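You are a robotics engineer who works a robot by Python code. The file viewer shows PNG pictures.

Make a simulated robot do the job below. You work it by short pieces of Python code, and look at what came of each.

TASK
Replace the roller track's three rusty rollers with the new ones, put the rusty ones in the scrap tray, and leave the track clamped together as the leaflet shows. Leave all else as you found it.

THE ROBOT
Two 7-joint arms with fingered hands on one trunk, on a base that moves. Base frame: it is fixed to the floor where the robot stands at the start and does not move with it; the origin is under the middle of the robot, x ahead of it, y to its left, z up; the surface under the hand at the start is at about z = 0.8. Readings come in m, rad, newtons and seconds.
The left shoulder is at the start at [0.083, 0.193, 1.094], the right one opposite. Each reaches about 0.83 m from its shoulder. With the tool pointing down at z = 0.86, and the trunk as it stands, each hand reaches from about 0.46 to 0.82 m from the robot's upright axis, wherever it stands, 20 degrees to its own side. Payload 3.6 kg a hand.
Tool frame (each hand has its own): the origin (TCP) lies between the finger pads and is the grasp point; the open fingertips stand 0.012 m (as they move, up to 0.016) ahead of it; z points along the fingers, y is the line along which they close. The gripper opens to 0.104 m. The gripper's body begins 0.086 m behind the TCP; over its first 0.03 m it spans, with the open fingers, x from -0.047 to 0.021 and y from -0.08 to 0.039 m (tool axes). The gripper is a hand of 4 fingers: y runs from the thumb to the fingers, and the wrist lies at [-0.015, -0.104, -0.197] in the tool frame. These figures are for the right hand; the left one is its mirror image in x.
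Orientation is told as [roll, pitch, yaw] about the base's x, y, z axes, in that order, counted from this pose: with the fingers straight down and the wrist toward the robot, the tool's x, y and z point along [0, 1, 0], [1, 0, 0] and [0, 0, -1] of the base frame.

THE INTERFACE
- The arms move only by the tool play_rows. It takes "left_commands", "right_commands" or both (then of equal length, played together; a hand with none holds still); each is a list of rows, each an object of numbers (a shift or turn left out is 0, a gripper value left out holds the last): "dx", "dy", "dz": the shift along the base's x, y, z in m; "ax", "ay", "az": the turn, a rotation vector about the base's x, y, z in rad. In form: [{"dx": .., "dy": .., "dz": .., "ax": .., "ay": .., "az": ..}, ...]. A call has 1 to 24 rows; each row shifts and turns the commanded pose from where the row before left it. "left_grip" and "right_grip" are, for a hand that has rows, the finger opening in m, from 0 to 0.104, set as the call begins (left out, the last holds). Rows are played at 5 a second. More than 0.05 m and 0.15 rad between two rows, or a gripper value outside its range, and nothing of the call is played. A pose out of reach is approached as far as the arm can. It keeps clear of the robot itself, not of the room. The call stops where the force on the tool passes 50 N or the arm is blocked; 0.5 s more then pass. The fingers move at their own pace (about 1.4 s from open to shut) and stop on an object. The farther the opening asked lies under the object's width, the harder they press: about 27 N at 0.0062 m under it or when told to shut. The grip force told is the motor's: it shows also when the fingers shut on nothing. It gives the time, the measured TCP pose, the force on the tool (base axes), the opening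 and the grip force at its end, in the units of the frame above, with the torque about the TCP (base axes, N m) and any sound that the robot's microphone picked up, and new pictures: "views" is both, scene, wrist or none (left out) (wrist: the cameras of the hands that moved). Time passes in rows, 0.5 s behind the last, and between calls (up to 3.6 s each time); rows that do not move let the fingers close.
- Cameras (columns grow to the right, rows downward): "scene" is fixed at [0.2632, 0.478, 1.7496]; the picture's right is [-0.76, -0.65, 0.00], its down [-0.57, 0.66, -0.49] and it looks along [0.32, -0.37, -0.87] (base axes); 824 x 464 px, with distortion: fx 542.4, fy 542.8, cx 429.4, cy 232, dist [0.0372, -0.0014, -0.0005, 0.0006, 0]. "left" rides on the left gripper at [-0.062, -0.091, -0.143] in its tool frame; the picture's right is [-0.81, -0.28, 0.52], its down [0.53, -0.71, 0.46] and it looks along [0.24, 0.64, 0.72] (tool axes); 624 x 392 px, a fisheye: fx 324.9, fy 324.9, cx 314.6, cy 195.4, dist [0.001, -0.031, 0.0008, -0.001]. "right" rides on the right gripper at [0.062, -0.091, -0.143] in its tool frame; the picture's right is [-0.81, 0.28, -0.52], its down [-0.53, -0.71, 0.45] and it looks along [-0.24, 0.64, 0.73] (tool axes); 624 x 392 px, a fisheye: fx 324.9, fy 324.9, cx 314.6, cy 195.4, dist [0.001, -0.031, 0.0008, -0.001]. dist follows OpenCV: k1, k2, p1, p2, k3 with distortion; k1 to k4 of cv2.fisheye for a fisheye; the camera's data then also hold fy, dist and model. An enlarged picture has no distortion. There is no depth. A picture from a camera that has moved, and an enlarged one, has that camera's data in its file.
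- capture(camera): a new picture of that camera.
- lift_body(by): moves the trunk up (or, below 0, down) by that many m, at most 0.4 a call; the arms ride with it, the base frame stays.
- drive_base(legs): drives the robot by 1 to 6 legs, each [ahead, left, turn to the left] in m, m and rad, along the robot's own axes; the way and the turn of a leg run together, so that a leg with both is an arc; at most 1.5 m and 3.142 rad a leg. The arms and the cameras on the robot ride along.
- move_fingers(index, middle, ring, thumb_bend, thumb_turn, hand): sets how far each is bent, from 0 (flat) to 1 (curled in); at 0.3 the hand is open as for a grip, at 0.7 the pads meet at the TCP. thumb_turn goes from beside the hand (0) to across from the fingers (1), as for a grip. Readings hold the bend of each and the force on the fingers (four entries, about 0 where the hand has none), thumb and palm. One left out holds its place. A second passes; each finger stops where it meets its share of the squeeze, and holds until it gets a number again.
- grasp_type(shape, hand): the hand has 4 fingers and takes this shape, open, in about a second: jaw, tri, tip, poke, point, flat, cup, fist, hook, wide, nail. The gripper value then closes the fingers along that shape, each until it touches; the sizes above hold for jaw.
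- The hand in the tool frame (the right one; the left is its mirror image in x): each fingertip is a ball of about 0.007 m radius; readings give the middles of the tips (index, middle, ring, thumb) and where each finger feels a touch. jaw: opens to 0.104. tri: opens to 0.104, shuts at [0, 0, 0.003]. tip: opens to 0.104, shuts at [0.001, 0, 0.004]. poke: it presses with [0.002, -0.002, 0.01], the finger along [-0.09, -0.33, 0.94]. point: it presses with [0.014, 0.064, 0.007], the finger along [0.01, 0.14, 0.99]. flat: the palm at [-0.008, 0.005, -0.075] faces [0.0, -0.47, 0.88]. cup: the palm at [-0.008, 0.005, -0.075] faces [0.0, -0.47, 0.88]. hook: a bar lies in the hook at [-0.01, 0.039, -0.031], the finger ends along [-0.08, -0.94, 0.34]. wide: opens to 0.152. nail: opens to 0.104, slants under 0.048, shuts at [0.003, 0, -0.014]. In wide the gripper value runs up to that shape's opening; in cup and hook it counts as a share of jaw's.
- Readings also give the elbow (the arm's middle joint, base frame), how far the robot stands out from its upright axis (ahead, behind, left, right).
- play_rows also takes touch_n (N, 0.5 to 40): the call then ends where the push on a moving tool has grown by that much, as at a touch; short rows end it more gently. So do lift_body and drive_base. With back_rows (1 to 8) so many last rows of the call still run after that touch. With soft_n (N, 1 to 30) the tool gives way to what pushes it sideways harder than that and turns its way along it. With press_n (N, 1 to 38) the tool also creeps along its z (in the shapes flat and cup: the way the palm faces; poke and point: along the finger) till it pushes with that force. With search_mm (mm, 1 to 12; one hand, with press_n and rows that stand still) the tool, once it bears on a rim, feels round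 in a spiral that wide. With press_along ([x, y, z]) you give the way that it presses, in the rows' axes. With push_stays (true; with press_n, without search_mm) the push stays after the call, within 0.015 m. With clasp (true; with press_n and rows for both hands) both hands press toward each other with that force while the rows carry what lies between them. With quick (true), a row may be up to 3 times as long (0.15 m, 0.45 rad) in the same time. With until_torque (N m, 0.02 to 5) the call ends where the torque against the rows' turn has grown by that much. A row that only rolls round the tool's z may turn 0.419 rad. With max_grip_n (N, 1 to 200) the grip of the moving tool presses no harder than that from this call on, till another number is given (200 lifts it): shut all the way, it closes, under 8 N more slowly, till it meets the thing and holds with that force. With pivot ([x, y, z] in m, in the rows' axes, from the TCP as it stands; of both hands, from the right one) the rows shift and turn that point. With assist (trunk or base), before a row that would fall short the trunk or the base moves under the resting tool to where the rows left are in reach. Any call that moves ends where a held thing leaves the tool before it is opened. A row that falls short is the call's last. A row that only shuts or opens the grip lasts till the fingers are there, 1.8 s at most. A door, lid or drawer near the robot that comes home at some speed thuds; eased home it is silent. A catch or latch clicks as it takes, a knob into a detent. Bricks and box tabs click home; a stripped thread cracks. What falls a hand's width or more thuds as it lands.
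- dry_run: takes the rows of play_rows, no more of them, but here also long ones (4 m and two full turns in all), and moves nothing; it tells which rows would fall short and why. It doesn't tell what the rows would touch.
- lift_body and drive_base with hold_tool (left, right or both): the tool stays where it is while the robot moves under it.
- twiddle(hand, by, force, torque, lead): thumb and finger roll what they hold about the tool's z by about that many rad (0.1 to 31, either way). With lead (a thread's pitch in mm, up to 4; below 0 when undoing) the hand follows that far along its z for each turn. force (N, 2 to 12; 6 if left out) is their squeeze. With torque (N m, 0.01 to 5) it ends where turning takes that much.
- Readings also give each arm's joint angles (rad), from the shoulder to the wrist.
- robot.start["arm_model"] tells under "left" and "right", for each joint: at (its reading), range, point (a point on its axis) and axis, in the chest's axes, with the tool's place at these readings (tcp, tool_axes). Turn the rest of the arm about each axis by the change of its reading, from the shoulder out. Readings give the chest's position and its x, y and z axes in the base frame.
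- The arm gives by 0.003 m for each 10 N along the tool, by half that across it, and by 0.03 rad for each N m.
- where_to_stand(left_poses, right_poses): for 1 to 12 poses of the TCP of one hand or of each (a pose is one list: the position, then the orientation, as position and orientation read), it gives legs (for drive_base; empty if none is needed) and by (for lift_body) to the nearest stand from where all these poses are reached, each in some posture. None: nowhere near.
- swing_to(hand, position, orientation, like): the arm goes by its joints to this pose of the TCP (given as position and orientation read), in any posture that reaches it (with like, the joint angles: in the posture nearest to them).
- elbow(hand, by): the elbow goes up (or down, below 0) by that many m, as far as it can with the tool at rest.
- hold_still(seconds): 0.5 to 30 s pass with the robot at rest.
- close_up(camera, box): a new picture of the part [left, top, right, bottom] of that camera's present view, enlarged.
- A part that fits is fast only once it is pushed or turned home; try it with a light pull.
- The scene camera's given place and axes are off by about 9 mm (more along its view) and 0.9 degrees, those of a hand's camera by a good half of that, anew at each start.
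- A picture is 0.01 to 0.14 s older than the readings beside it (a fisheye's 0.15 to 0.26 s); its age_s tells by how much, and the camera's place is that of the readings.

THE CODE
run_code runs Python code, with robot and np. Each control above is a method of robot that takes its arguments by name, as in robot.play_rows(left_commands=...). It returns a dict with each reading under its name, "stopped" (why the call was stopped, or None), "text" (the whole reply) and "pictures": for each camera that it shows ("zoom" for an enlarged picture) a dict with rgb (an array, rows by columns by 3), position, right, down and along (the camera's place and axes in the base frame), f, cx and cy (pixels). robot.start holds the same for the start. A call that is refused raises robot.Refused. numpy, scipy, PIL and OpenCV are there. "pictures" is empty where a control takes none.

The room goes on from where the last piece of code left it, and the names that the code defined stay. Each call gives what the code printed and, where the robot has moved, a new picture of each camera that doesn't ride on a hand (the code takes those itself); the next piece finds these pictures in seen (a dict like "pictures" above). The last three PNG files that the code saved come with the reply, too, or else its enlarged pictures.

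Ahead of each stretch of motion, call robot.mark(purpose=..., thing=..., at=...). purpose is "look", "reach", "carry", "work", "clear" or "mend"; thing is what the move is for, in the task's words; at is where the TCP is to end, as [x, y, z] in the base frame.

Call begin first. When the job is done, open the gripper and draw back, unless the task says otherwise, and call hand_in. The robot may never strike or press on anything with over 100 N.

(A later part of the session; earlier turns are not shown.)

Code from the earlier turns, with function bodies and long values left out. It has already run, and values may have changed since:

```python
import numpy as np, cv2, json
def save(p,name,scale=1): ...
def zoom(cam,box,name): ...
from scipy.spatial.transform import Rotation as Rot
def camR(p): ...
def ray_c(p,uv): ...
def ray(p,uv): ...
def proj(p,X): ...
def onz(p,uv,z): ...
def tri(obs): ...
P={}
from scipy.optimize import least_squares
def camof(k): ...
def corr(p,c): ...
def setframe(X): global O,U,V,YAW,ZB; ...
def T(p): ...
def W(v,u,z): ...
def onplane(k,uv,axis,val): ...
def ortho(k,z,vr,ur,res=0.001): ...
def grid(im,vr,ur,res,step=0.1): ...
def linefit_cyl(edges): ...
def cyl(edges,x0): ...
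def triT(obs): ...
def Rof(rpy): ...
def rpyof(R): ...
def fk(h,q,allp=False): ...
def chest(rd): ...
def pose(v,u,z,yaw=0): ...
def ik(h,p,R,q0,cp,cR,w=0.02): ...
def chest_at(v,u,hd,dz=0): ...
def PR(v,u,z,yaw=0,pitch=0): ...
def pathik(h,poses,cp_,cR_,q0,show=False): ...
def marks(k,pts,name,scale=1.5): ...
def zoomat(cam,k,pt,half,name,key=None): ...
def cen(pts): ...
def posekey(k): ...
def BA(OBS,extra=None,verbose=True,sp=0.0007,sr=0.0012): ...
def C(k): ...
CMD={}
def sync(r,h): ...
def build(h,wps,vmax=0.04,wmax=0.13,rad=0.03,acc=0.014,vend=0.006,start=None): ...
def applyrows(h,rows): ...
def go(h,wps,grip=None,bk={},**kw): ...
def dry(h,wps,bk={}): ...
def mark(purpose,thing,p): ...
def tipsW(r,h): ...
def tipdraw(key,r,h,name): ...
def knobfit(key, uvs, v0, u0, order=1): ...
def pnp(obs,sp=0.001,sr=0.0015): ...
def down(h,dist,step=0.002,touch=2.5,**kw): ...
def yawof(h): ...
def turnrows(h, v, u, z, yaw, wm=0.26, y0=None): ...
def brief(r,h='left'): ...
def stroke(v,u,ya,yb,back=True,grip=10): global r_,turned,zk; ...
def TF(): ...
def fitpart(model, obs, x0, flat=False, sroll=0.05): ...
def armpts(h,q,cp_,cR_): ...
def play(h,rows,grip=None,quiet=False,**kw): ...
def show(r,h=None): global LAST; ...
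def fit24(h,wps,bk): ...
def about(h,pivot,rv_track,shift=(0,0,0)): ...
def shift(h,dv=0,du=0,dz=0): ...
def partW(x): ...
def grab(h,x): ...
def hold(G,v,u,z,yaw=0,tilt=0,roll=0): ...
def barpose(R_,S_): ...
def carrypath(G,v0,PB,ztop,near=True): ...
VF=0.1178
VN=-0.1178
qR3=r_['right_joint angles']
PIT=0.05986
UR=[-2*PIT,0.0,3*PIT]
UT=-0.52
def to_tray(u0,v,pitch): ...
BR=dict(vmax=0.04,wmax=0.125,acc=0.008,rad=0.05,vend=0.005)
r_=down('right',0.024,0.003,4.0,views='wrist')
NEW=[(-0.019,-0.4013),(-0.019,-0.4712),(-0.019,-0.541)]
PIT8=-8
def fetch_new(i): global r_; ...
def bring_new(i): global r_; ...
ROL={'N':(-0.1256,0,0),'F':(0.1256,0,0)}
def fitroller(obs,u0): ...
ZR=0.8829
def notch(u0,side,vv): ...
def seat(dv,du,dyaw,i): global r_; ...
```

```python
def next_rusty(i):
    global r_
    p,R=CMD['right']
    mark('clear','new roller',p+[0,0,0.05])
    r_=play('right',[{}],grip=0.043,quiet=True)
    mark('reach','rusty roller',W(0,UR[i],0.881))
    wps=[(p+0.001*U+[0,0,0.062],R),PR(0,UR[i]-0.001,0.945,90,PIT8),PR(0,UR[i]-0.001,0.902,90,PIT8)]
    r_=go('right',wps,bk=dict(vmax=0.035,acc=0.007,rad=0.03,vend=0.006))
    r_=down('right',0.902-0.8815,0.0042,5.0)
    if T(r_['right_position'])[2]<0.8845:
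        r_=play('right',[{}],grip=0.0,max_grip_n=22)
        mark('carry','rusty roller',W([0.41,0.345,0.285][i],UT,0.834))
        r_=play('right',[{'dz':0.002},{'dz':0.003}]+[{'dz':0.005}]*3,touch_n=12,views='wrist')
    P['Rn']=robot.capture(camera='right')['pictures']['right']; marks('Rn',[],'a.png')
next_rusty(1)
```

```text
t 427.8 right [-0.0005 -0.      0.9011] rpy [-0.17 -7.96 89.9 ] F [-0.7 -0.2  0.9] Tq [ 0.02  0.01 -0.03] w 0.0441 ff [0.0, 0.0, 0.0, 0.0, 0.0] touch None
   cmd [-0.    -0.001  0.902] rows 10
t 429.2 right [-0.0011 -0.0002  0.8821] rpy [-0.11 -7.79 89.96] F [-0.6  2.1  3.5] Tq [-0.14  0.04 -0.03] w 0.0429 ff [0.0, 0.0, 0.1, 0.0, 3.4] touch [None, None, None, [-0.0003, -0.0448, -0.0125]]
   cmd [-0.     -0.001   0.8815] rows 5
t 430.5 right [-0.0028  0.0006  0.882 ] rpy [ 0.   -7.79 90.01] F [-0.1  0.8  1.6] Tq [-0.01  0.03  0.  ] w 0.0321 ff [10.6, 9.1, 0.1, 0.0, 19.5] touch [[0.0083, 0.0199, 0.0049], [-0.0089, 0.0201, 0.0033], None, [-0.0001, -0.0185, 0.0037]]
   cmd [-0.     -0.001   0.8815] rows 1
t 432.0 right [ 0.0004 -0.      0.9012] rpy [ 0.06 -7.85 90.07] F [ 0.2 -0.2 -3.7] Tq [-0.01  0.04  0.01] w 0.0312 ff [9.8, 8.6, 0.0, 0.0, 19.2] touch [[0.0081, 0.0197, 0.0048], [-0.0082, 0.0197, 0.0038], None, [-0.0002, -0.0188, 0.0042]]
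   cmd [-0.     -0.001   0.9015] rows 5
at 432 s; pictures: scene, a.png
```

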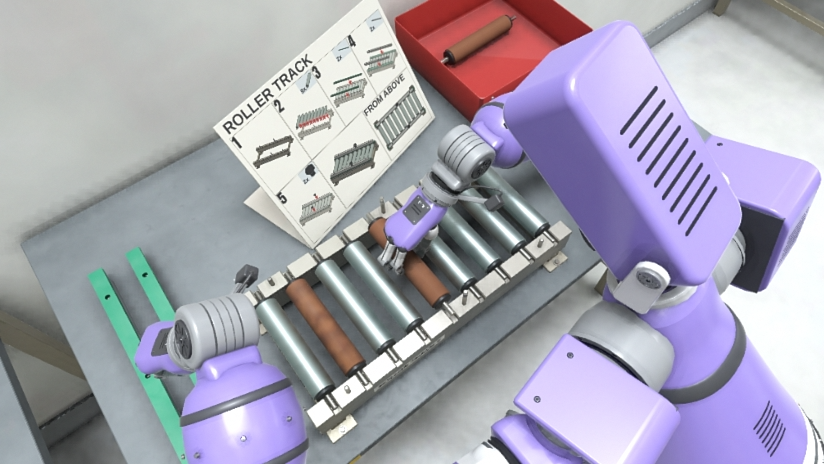

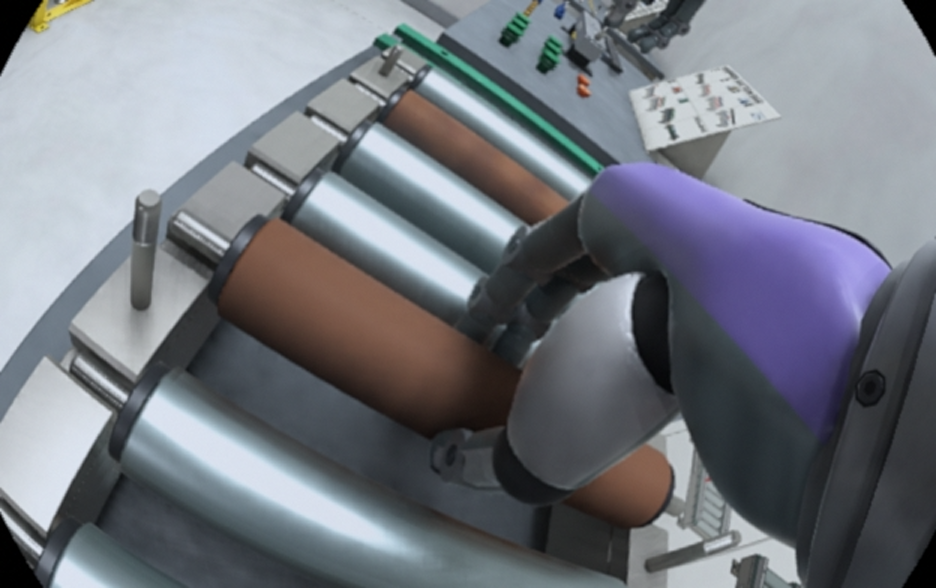

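```python
pitch0=PIT8
wps=to_tray(UR[1]-0.001,0.345,-6)
d=robot.dry_run(right_commands=build('right',wps,vmax=0.05,wmax=0.15,acc=0.05,vend=0.05))['text']; assert 'every row' in d,d
r_=go('right',wps,bk=fit24('right',wps,BR))
r_=down('right',0.021,0.003,4.0)
zoomat('scene','S5',W(0.36,-0.5,0.85),60,'b.png','s30')
assert r_['stopped'] and T(r_['right_position'])[2]<0.838
PIT8=-5
fetch_new(1)
```

```text
t 437.1 right [ 0.3443 -0.5197  0.8442] rpy [ 0.11 -5.96  0.06] F [-0.9 -0.1 -4.3] Tq [ 0.02  0.02 -0.04] w 0.0305 ff [10.3, 9.0, 0.0, 0.0, 19.9] touch [[0.0083, 0.0193, 0.005], [-0.0095, 0.0206, 0.0036], None, [0.0002, -0.0173, 0.004]]
   cmd [ 0.345 -0.52   0.845] rows 24
t 438.9 right [ 0.3454 -0.5207  0.8324] rpy [ 0.11 -6.25  0.06] F [ 0.9 -0.3 -1.7] Tq [ 0.03 -0.04 -0.02] w 0.0308 ff [10.5, 9.3, 0.1, 0.0, 19.8] touch [[0.0084, 0.0194, 0.0049], [-0.0097, 0.0206, 0.0038], None, [0.0002, -0.0185, 0.0042]]
   STOP: stopped in row 7 (right hand): the force on the tool changed by as much as was asked; the commanded pose now l
   cmd [ 0.345  -0.52    0.8324] rows 7
t 444.7 right [-0.0202 -0.472   0.8337] rpy [ 0.11 -4.81 90.59] F [ 0.8 -0.9  0.5] Tq [-0.01 -0.03 -0.04] w 0.0457 ff [0.1, 0.0, 0.1, 0.0, 0.1] touch None
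   cmd [-0.019 -0.472  0.834] rows 20
at 445 s; pictures: scene, b.png, a.png
```

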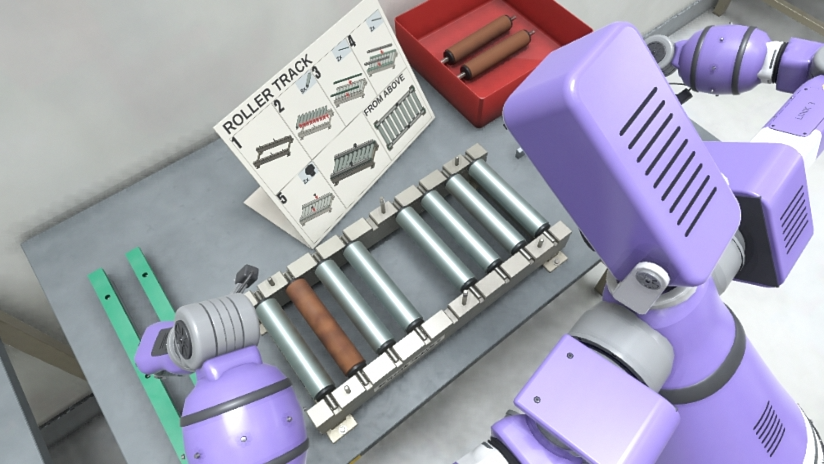

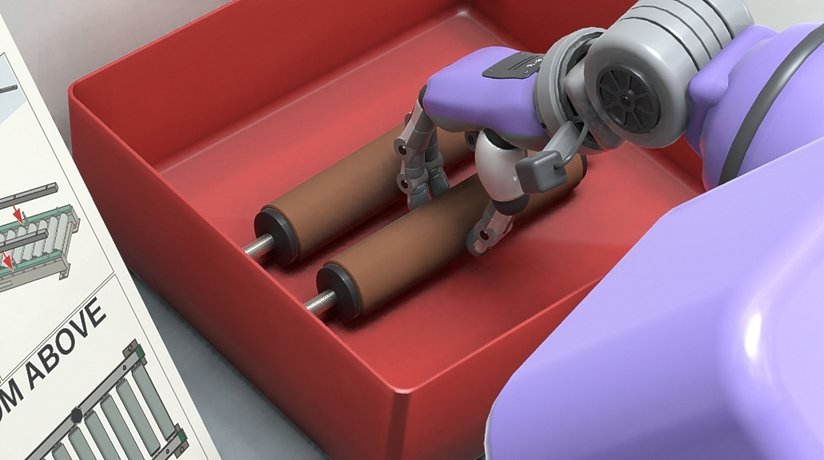

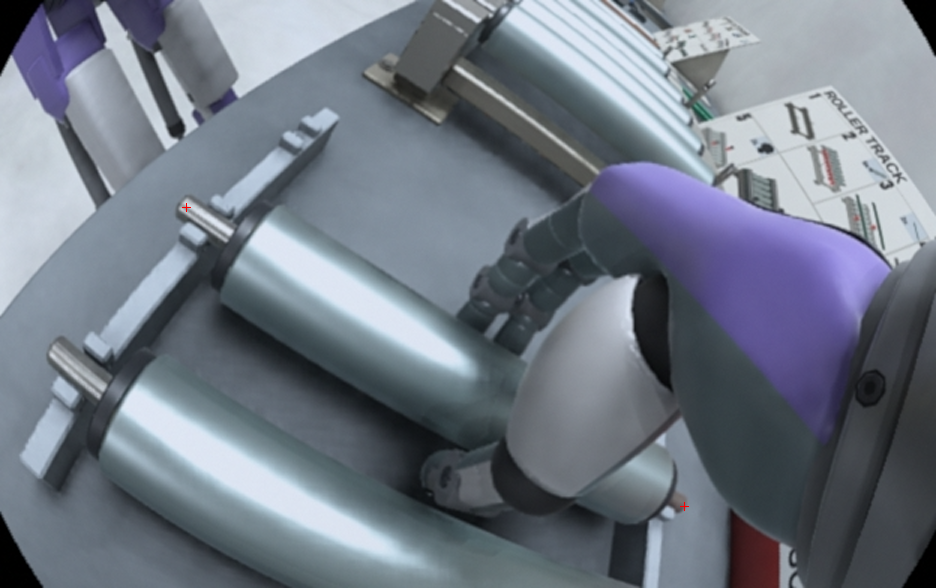

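```python
def bring_new(i):
    global r_
    v,u=NEW[i]
    r_=play('right',[{}],grip=0.0,max_grip_n=22)
    mark('carry','new roller',W(0,UR[i],0.882))
    wps=[PR(v,u-0.0008,0.965,90.3,PIT8),PR(0,UR[i]-0.002,0.965,90.5,PIT8),PR(0,UR[i]-0.002,0.905,90.5,PIT8)]
    d=robot.dry_run(right_commands=build('right',wps,vmax=0.05,wmax=0.15,acc=0.05,vend=0.05))['text']; assert 'every row' in d,d
    r_=go('right',wps,bk=fit24('right',wps,dict(vmax=0.04,wmax=0.125,acc=0.007,rad=0.04,vend=0.004)),views='wrist')
    P['Rn']=r_['pictures']['right']
    zoomat('scene','S5',W(VF-0.005,UR[i],0.893),24,'a.png','sa')
    zoomat('scene','S5',W(VN+0.005,UR[i],0.893),24,'b.png','sb')
    zoomat('right','Rn',W(VN+0.003,UR[i],0.893),42,'c.png','ra')
bring_new(1)
```

```text
t 446.2 right [-0.0188 -0.4727  0.8355] rpy [ 0.11 -4.81 90.59] F [0.1 0.9 0.1] Tq [-0.01  0.03 -0.02] w 0.034 ff [11.0, 9.9, 0.1, 0.0, 20.7] touch [[0.0094, 0.0227, 0.0042], [-0.0081, 0.0224, 0.0025], None, [-0.0004, -0.017, 0.0027]]
   cmd [-0.019 -0.472  0.834] rows 1
t 450.8 right [ 0.0003 -0.0037  0.9053] rpy [-0.11 -4.98 90.47] F [-0.4  0.2 -3.9] Tq [0.   0.   0.01] w 0.0323 ff [11.1, 9.3, 0.0, 0.0, 20.4] touch [[0.0093, 0.0218, 0.0047], [-0.0075, 0.0212, 0.0031], None, [0.0005, -0.0185, 0.0022]]
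   cmd [-0.    -0.002  0.905] rows 21
at 451 s; pictures: scene, a.png, b.png, c.png
```

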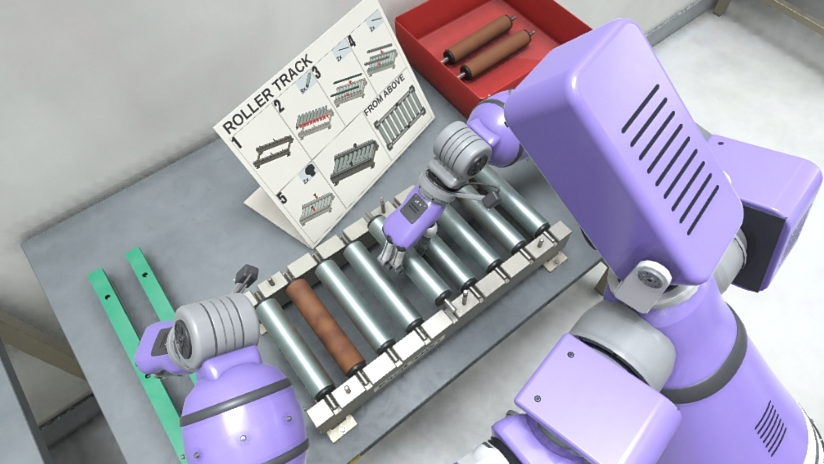

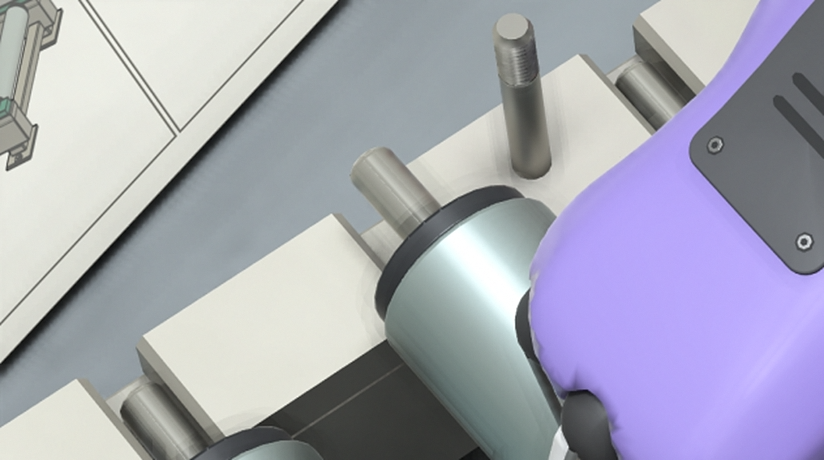

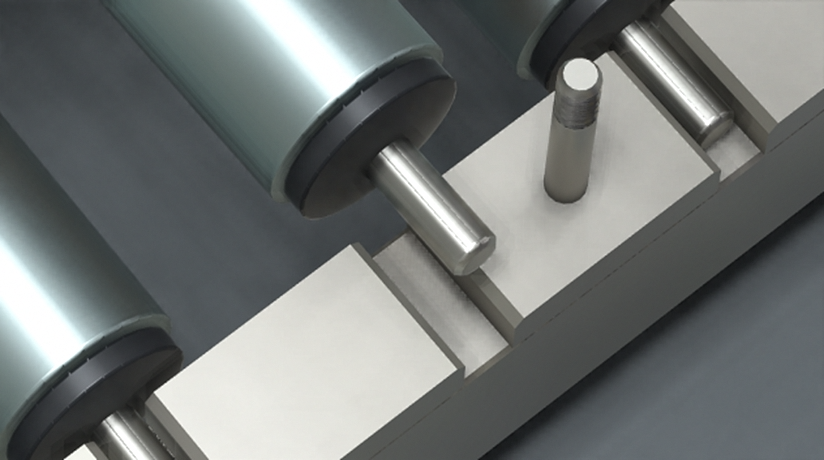

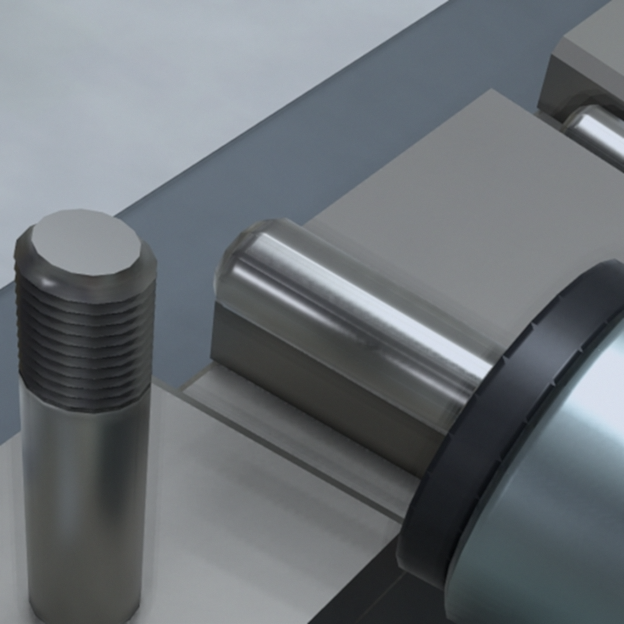

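```python
print('stud top',triT([('ra',(86,241)),('sb',(580,74))]))
pnp([('ra',(492,88),notch(UR[1]+PIT,-1,-0.1327)),('ra',(564,36),notch(UR[1]+PIT,1,-0.1327)),('ra',(86,241),W(VN,-0.030,0.9310))],sp=0.002)
x=fitroller([('sb',(477,255),'N'),('ra',(245,257),'N'),('sa',(368,165),'F')],UR[1])
```

```text
stud top (array([-0.1171, -0.0305,  0.9295]), [0.0, 0.0])
pnp [ 0.0012 -0.0013 -0.0018  0.0013  0.0001  0.0003] max res mm 0.3042489925839248
centre [ 0.0014 -0.0013  0.9015] du -0.0013 tilt,yaw [0.38 0.9 ] ends [-0.1241 -0.0033  0.9024] [0.127  0.0007 0.9007] res 0.14450298503984604
at 451 s; pictures: none, as the robot has not moved
```

```python
seat(-0.001,0.0008,-0.8,1)
```

```text
t 453.9 right [-0.0011 -0.0008  0.8796] rpy [ 0.06 -4.98 90.07] F [ 0.9 -0.4 -2.1] Tq [0.06 0.02 0.01] w 0.0319 ff [11.3, 10.4, 0.0, 0.1, 20.7] touch [[0.0092, 0.0224, 0.0034], [-0.0094, 0.0219, 0.0029], None, [-0.0008, -0.0181, 0.003]]
   STOP: stopped in row 8 (right hand): the force on the tool changed by as much as was asked; the commanded pose now l
   cmd [-0.001  -0.0012  0.8796] rows 8
at 454 s; pictures: scene, a.png, b.png
```

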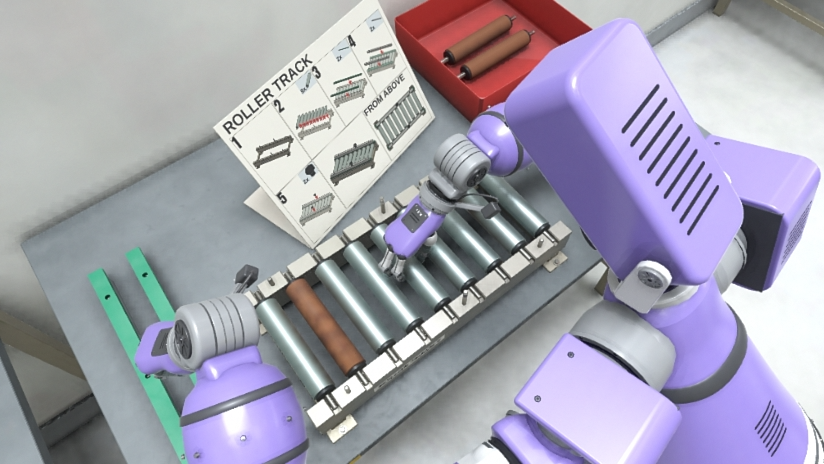

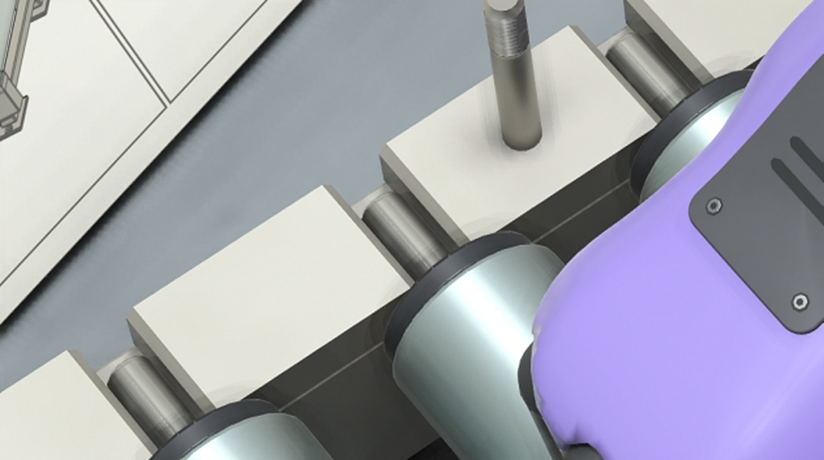

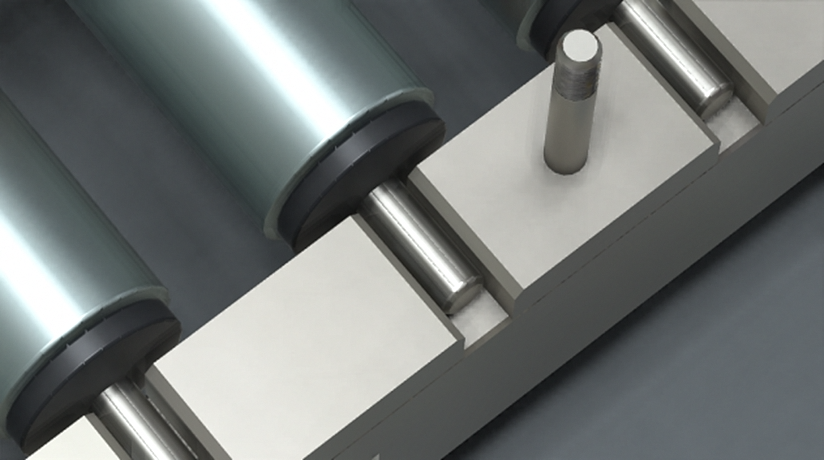

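```python
print(robot.dry_run(right_commands=build('right',[PR(0,0,0.945,90,PIT8),PR(0,UR[2],0.945,90,PIT8),PR(0,UR[2],0.88,90,PIT8),PR(0,UR[2],0.975,90,PIT8)],vmax=0.05,acc=0.05,vend=0.05))['text'])
def next_rusty(i):
    global r_
    p,R=CMD['right']
    mark('clear','new roller',p+[0,0,0.05])
    r_=play('right',[{}],grip=0.042,quiet=True)
    mark('reach','rusty roller',W(0,UR[i],0.881))
    wps=[(p+0.001*U+[0,0,0.062],R),PR(0,UR[i]-0.0005,0.945,90,PIT8),PR(0,UR[i]-0.0005,0.902,90,PIT8)]
    r_=go('right',wps,bk=dict(vmax=0.035,acc=0.007,rad=0.03,vend=0.006))
    assert not r_['stopped']
    r_=down('right',0.902-0.8818,0.0042,5.0)
    if T(r_['right_position'])[2]<0.8845:
        r_=play('right',[{}],grip=0.0,max_grip_n=22)
        mark('carry','rusty roller',W([0.41,0.345,0.285][i],UT,0.834))
        r_=play('right',[{'dz':0.002},{'dz':0.003}]+[{'dz':0.005}]*3,touch_n=12,views='wrist')
    P['Rn']=robot.capture(camera='right')['pictures']['right']; marks('Rn',[],'a.png')
next_rusty(2)
zoomat('scene','S5',W(0.33,-0.5,0.85),60,'b.png','s30');
```

```text
every row is in reach
right fingertips at the last pose, as now bent (base frame): [[0.6, 0.392, 0.973], [0.619, 0.388, 0.973], [0.627, 0.35, 1.04], [0.6, 0.343, 0.97]]
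t 458.2 right [0.0008 0.1787 0.9024] rpy [ 0.06 -4.98 90.07] F [ 0.1 -0.4 -0.3] Tq [0.01 0.01 0.  ] w 0.0419 ff [0.1, 0.0, 0.0, 0.0, 0.0] touch None
   cmd [0.     0.1791 0.902 ] rows 12
t 459.7 right [0.0008 0.1787 0.8822] rpy [ 0.06 -4.98 90.07] F [0.9 0.4 0. ] Tq [-0.    0.01 -0.02] w 0.0416 ff [0.1, 0.0, 0.0, 0.1, 0.7] touch [None, None, None, [0.0001, -0.0388, -0.0026]]
   cmd [0.     0.1791 0.8818] rows 5
t 461.1 right [0.0006 0.1789 0.882 ] rpy [ 0.06 -4.98 90.07] F [-0.1  1.2  0.3] Tq [0.03 0.01 0.  ] w 0.0323 ff [10.9, 9.5, 0.1, 0.0, 19.0] touch [[0.0076, 0.0196, 0.0039], [-0.0082, 0.02, 0.0042], None, [0.0002, -0.019, 0.0041]]
   cmd [0.     0.1791 0.8818] rows 1
t 462.6 right [-0.0014  0.1787  0.9015] rpy [ 0.06 -4.98 90.07] F [ 1.1 -0.4 -3.1] Tq [ 0.02 -0.04 -0.02] w 0.0317 ff [9.7, 9.0, 0.1, 0.1, 18.7] touch [[0.008, 0.0185, 0.0038], [-0.0091, 0.0191, 0.0043], None, [-0.0001, -0.0188, 0.0037]]
   cmd [0.     0.1791 0.9018] rows 5
at 463 s; pictures: scene, a.png, b.png
```

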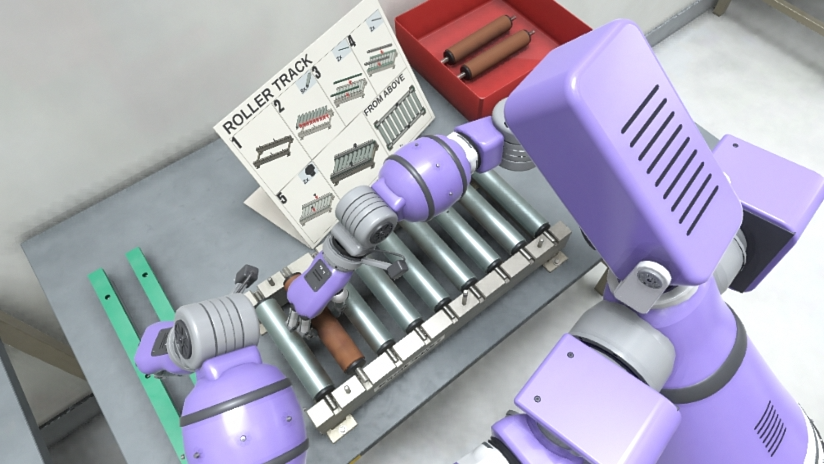

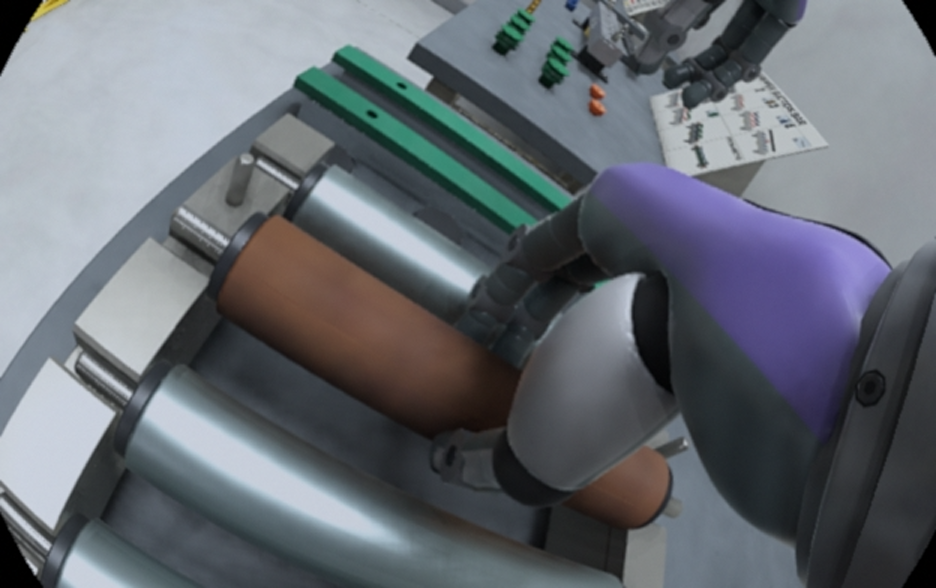

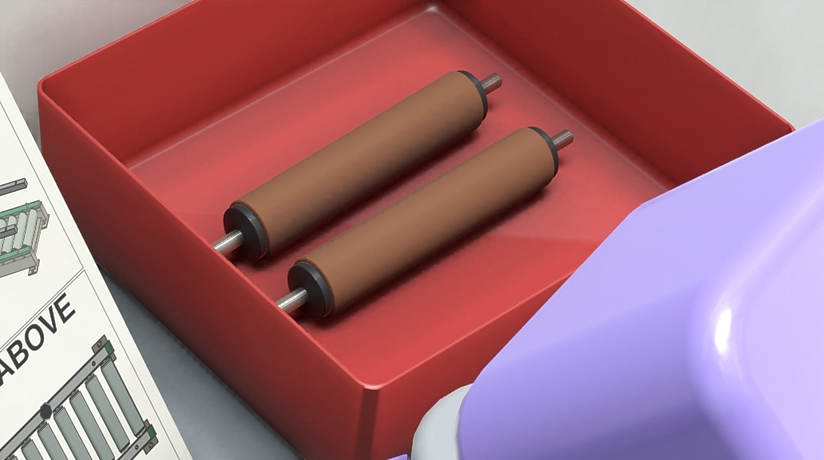

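```python
v=0.283
wps=[PR(0,UR[2],0.97,90,PIT8),PR(0.03,-0.33,0.972,66,PIT8),PR(v-0.07,UT+0.01,0.965,5,0),PR(v,UT,0.945,0,0),PR(v,UT,0.90,0,0)]
d=robot.dry_run(right_commands=build('right',wps,vmax=0.05,wmax=0.15,acc=0.05,vend=0.05))['text']; assert 'every row' in d,d
bk=dict(vmax=0.0485,wmax=0.148,acc=0.012,rad=0.05,vend=0.012); print(len(build('right',wps,**bk)))
assert len(build('right',wps,**bk))<=24
r_=go('right',wps,bk=bk); assert not r_['stopped']
r_=go('right',[PR(v,UT,0.845,0,0)],bk=dict(vmax=0.016,acc=0.008,vend=0.005)); assert not r_['stopped']
r_=down('right',0.021,0.003,4.0)
zoomat('scene','S5',W(0.33,-0.5,0.85),60,'b.png','s30')
assert r_['stopped'] and T(r_['right_position'])[2]<0.838
fetch_new(2)
```

```text
24
t 467.9 right [ 0.2824 -0.5193  0.8999] rpy [-0.06 -0.06  0.23] F [-0.6  0.1 -3.1] Tq [ 0.03 -0.04  0.  ] w 0.0314 ff [9.6, 9.4, 0.0, 0.1, 18.6] touch [[0.0077, 0.0195, 0.0033], [-0.0073, 0.0187, 0.0043], None, [-0.0004, -0.0191, 0.0036]]
   cmd [ 0.283 -0.52   0.9  ] rows 24
t 469.4 right [ 0.2837 -0.5198  0.8437] rpy [-0.06 -0.06  0.29] F [-0.1 -0.1 -4.1] Tq [ 0.02 -0.01 -0.02] w 0.0314 ff [9.5, 9.2, 0.0, 0.1, 18.4] touch [[0.008, 0.0183, 0.0038], [-0.0079, 0.0186, 0.0044], None, [-0.0006, -0.0184, 0.0045]]
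   cmd [ 0.283 -0.52   0.845] rows 5
t 471.2 right [ 0.2834 -0.5205  0.8323] rpy [-0.06 -0.06  0.29] F [-0.4  0.2 -2.3] Tq [-0.    0.02  0.03] w 0.0314 ff [9.8, 9.3, 0.1, 0.0, 19.0] touch [[0.0079, 0.0196, 0.0038], [-0.008, 0.0191, 0.0042], None, [0.0002, -0.0187, 0.0041]]
   STOP: stopped in row 7 (right hand): the force on the tool changed by as much as was asked; the commanded pose now l
   cmd [ 0.283  -0.52    0.8323] rows 7
t 477.4 right [-0.0192 -0.5416  0.8343] rpy [ 0.  -5.1 90.3] F [-0.5 -0.5  0.5] Tq [ 0.03 -0.01 -0.01] w 0.0475 ff [0.1, 0.1, 0.0, 0.0, 0.0] touch None
   cmd [-0.019  -0.5418  0.834 ] rows 19
at 477 s; pictures: scene, b.png, a.png
```

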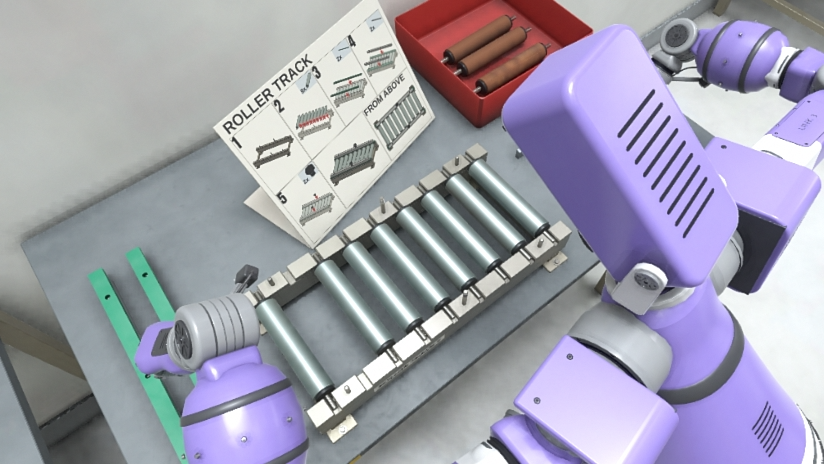

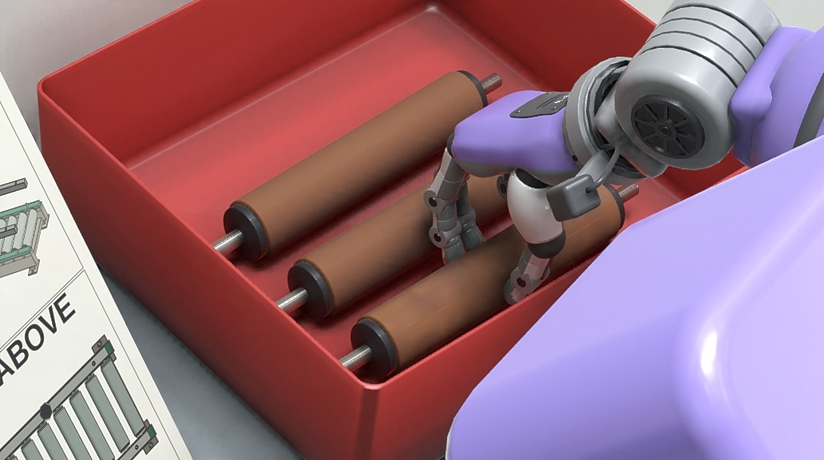

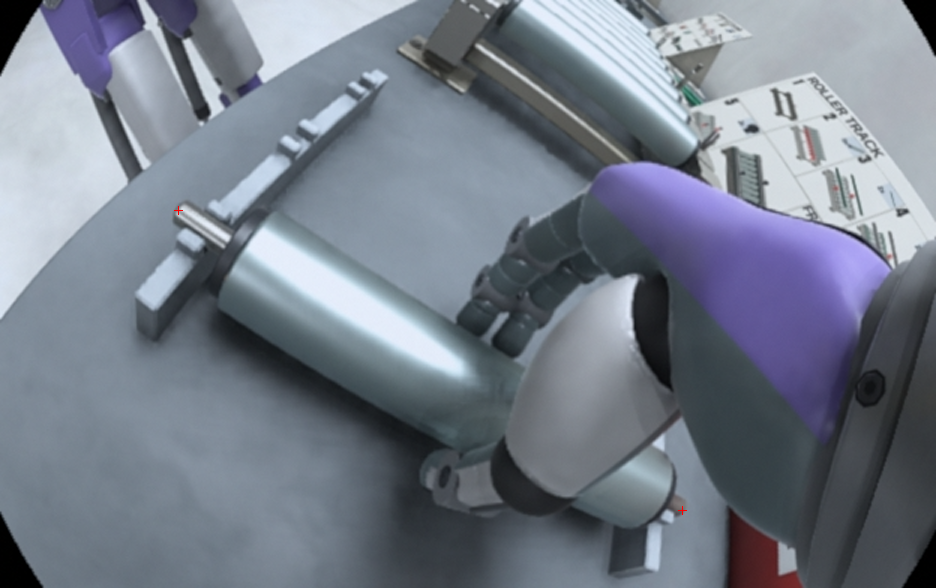

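```python
i=2; v,u=NEW[i]
wps=[PR(v,u-0.0008,0.965,90.3,PIT8),PR(0,UR[i]-0.0015,0.965,90.1,PIT8),PR(0,UR[i]-0.0015,0.905,90.1,PIT8)]
bk=fit24('right',wps,dict(vmax=0.044,wmax=0.125,acc=0.009,rad=0.04,vend=0.004)); print(bk)
d=robot.dry_run(right_commands=build('right',wps,**bk))['text']; assert 'every row' in d,d
r_=play('right',[{}],grip=0.0,max_grip_n=22)
mark('carry','new roller',W(0,UR[i],0.882))
r_=go('right',wps,bk=bk,views='wrist')
P['Rn']=r_['pictures']['right']
zoomat('scene','S5',W(VF-0.005,UR[i],0.893),24,'a.png','sa')
zoomat('scene','S5',W(VN+0.005,UR[i],0.893),24,'b.png','sb')
zoomat('right','Rn',W(VN+0.003,UR[i],0.893),42,'c.png','ra');
```

```text
{'vmax': 0.045777599999999995, 'wmax': 0.13005, 'acc': 0.0093636, 'rad': 0.04, 'vend': 0.004}
t 478.5 right [-0.0192 -0.5414  0.8345] rpy [ 0.   -5.04 90.3 ] F [-0.   0.5  0.3] Tq [ 0.03 -0.04  0.04] w 0.0359 ff [7.9, 8.0, 0.1, 0.1, 15.2] touch [[0.0082, 0.0196, 0.0028], [-0.0094, 0.0208, 0.0027], None, [-0.0005, -0.0194, 0.0024]]
   cmd [-0.019  -0.5418  0.834 ] rows 1
t 483.8 right [-0.0012  0.1788  0.9042] rpy [ 0.   -5.04 90.3 ] F [ 0.5 -0.5 -3.5] Tq [0.01 0.   0.01] w 0.0318 ff [9.8, 10.2, 0.0, 0.1, 19.9] touch [[0.0095, 0.0203, 0.0034], [-0.0094, 0.0197, 0.0034], None, [-0.0009, -0.0187, 0.0033]]
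   cmd [0.     0.1781 0.905 ] rows 24
at 484 s; pictures: scene, a.png, b.png, c.png
```

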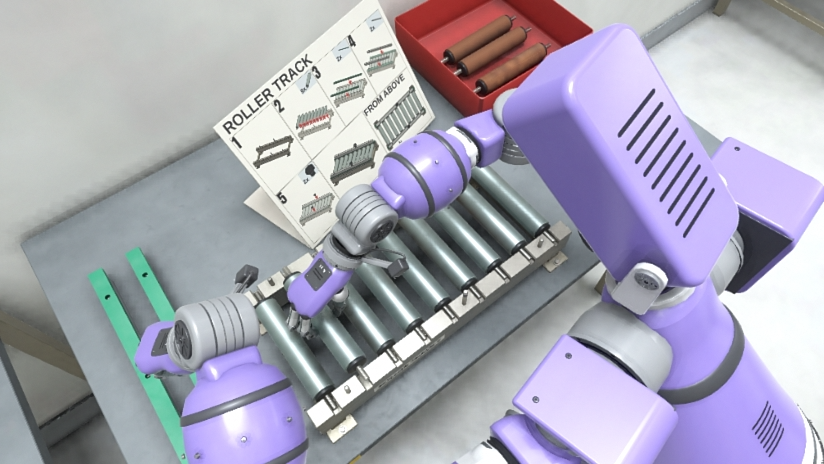

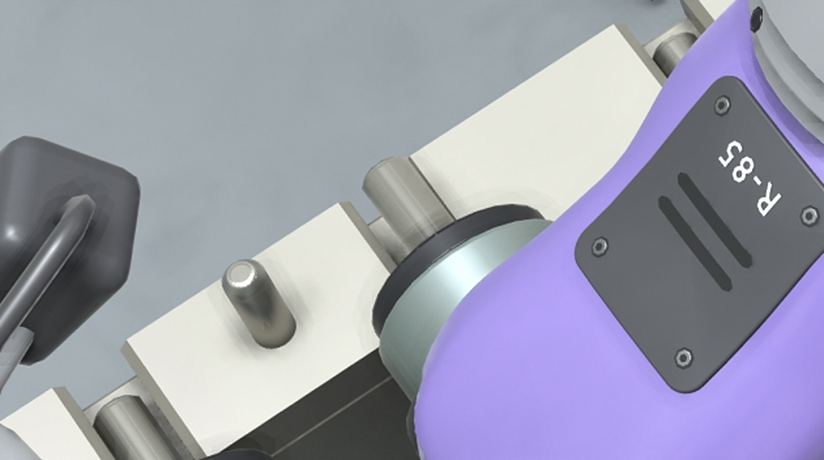

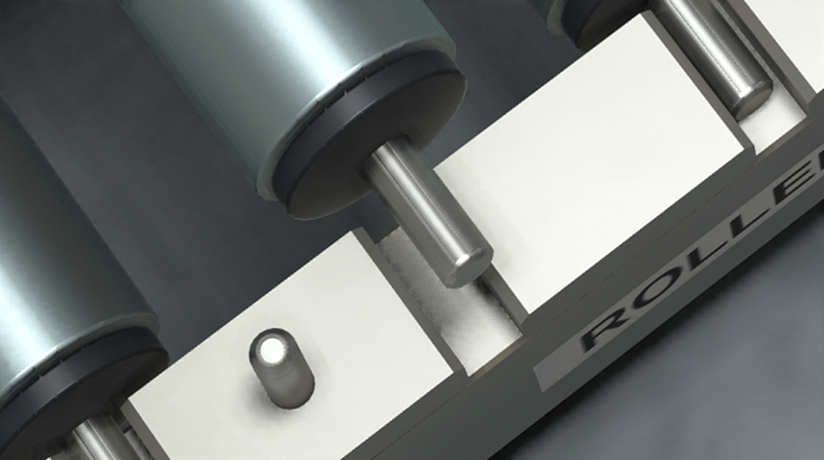

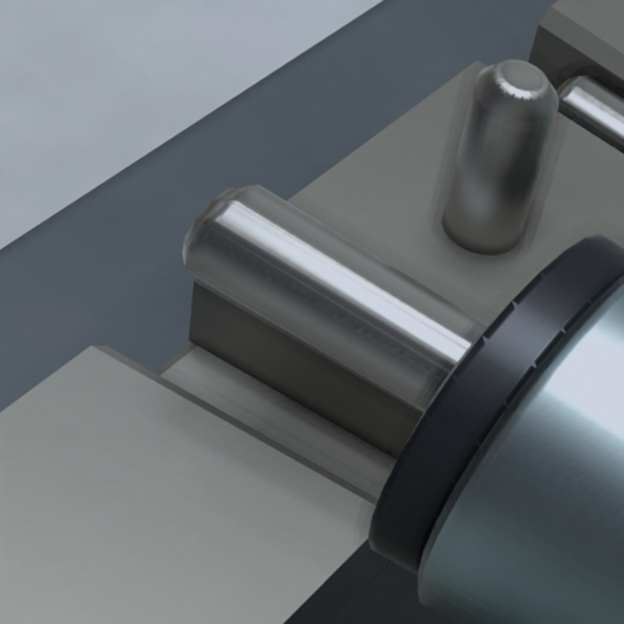

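```python
print('pin top',triT([('ra',(520,76)),('sb',(271,349))]),onplane('sb',(271,349),'v',VN))
pnp([('ra',(90,345),notch(UR[2],-1,-0.1327)),('ra',(478,61),notch(UR[2]+PIT,-1,-0.1327)),('ra',(520,76),W(VN,0.2095,0.9058))],sp=0.002)
x=fitroller([('sb',(470,268),'N'),('ra',(213,225),'N'),('sa',(385,176),'F')],UR[2])
assert abs(x[1]-UR[2])<0.004 and abs(x[0])<0.004 and abs(np.degrees(x[4]))<2.5
seat(-x[0]*0.8,-(x[1]-UR[2])*0.8,-np.degrees(x[4])*0.9,2)
```

```text
pin top (array([-0.1183,  0.2092,  0.9058]), [0.0009, 0.0009]) [-0.1178  0.2097  0.9067]
pnp [ 0.0012 -0.0005  0.0009  0.0006  0.0002  0.0009] max res mm 0.5345529337409116
centre [-0.0002  0.1777  0.8984] du -0.0019 tilt,yaw [1.82 0.39] ends [-0.1258  0.1769  0.9024] [0.1253 0.1786 0.8944] res 0.08745232436666028
t 486.9 right [-0.0003  0.1806  0.8801] rpy [ 0.   -4.93 90.01] F [ 0.5  0.4 -1.5] Tq [0.01 0.   0.02] w 0.0327 ff [10.5, 10.8, 0.0, 0.0, 20.6] touch [[0.0092, 0.0202, 0.0028], [-0.009, 0.0199, 0.003], None, [0.0001, -0.0192, 0.0025]]
   STOP: stopped in row 8 (right hand): the force on the tool changed by as much as was asked; the commanded pose now l
   cmd [0.0002 0.1796 0.8801] rows 8
at 487 s; pictures: scene, a.png, b.png
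```

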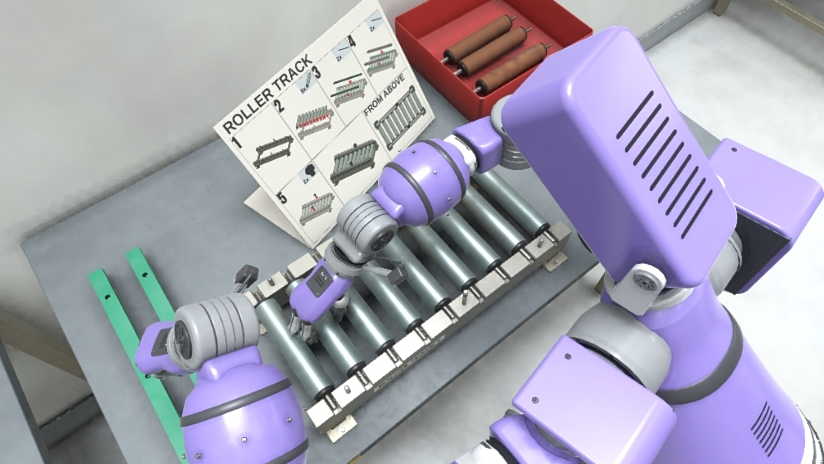

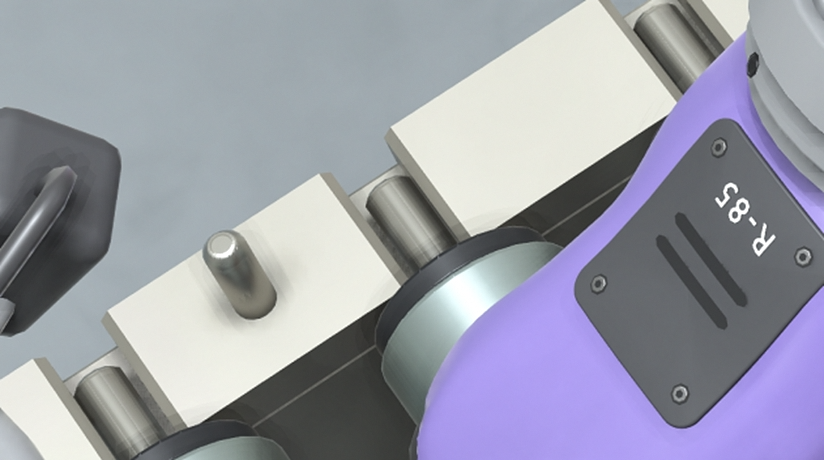

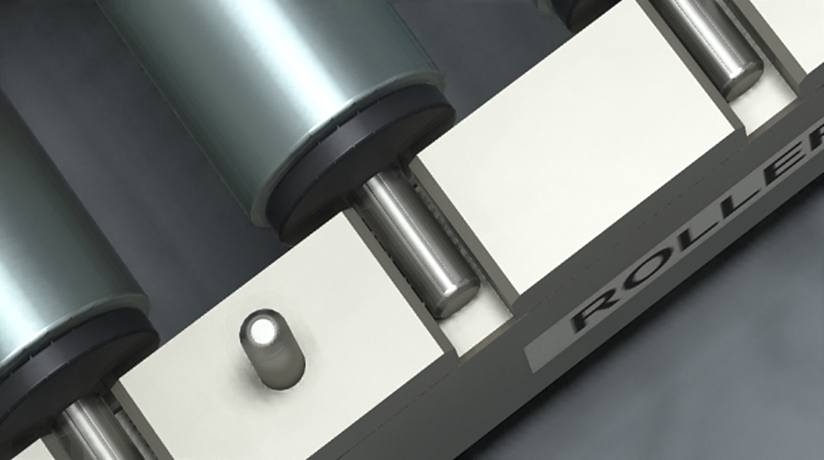

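```python
def virt(h,p,R):
    s=1 if h=='right' else -1
    q=dict(P['R6']); base=P['R6']; pr,Rr=np.array([0.1091,-0.4757,1.0705]),None
    q['position']=p+R@np.array([0.062*s,-0.091,-0.143])
    ax={'right':([-0.81,0.28,-0.52],[-0.53,-0.71,0.45],[-0.24,0.64,0.73]),'left':([-0.81,-0.28,0.52],[0.53,-0.71,0.46],[0.24,0.64,0.72])}[h]
    q['right'],q['down'],q['along']=[R@np.array(a) for a in ax]; return q
pts=[W(VN,-0.2095,0.92),W(VN,-0.274,0.95),W(VF,-0.2095,0.92),W(VF,-0.274,0.95),W(VN,-0.03,0.94),W(VF,-0.03,0.94)]
c_=chest_at(-0.512,-0.072,10.8,0)
for ps in [(0.0,-0.38,1.07,80),(0.06,-0.38,1.06,80),(0.06,-0.38,1.06,70),(0.03,-0.38,1.07,65),(0.06,-0.36,1.08,75),(0.02,-0.38,1.07,60)]:
    q,e,m=ik('right',*PR(*ps),qR3,*c_); print(ps,proj(virt('right',*PR(*ps)),np.array(pts)).round().astype(int).tolist(),round(e,3),round(m,2))
```

```text
(0.0, -0.38, 1.07, 80) [[182, 123], [163, 149], [350, 204], [362, 239], [236, 39], [364, 111]] 0.0 0.21
(0.06, -0.38, 1.06, 80) [[140, 97], [112, 117], [316, 182], [323, 216], [204, 17], [338, 88]] 0.0 0.2
(0.06, -0.38, 1.06, 70) [[106, 107], [82, 135], [296, 167], [308, 202], [161, 12], [305, 67]] 0.0 0.29
(0.03, -0.38, 1.07, 65) [[113, 125], [97, 159], [302, 170], [320, 205], [156, 23], [301, 69]] 0.0 0.32
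(0.06, -0.36, 1.08, 75) [[114, 125], [88, 154], [297, 195], [305, 232], [174, 31], [314, 93]] 0.0 0.23
(0.02, -0.38, 1.07, 60) [[107, 134], [95, 171], [298, 164], [319, 198], [140, 24], [289, 62]] 0.0 0.36
at 487 s; pictures: none, as the robot has not moved
```

```python
p,R=CMD['right']
mark('clear','new roller',W(0.146,-0.477,1.07))
r_=play('right',[{}],grip=0.042,quiet=True)
wps=[(p+[0,0,0.10],R),PR(0.03,-0.15,1.04,85),PR(0.146,-0.477,1.07,65)]
d=robot.dry_run(right_commands=build('right',wps,vmax=0.05,wmax=0.15,acc=0.05,vend=0.05))['text']; assert 'every row' in d,d
r_=go('right',wps,bk=fit24('right',wps,dict(vmax=0.045,acc=0.009,rad=0.05)))
P['S6']=robot.capture(camera='scene')['pictures']['scene']
zoomat('scene','S6',W(0,0,0.88),135,'a.png','s31')
mark('reach','far green strip',W(0.075,0.389,0.835))
b=T(list(r_['robot x, y, heading'][:2])+[0]); d=(-0.512-b[0])*V+(-0.072-b[1])*U
r_=robot.drive_base(legs=[[float(d[0]),float(d[1]),0.0]]); show(r_); print(r_['robot x, y, heading'],T(list(r_['robot x, y, heading'][:2])+[0]))
sync(r_,'left');sync(r_,'right')
P['R10']=robot.capture(camera='right')['pictures']['right']; marks('R10',[W(a,b,0.9061) for a in(VN,VF) for b in(-0.2095,0.2095)]+[W(a,-0.03,0.931) for a in(VN,VF)],'b.png')
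zoomat('scene','S6',W(0.33,0.42,0.8345),38,'c.png','s32');
```

```text
t 493.1 right [ 0.1463 -0.4766  1.0696] rpy [ 0.11 -0.17 65.03] F [-0.4  0.2  0.3] Tq [-0.    0.01  0.  ] w 0.0423 ff [0.0, 0.0, 0.0, 0.0, 0.0] touch None
   cmd [ 0.146 -0.477  1.07 ] rows 22
t 495.1 left [-0.0823  0.4524  0.9998] rpy [-0.11  0.34 44.98] F [ 0.6 -0.5 -1.1] Tq [ 0.02  0.01 -0.02] w 0.0357 ff [0.0, 0.1, 0.0, 0.0, 0.0] touch None
t 495.1 right [ 0.0456 -0.3797  1.0693] rpy [ 0.11 -0.06 65.15] F [ 0.6 -0.3  0.1] Tq [ 0.01 -0.01  0.04] w 0.0423 ff [0.0, 0.0, 0.0, 0.0, 0.0] touch None
[0.0536, 0.2114, -0.004] [-0.512  -0.0738  0.    ]
at 495 s; pictures: scene, a.png, b.png, c.png
```

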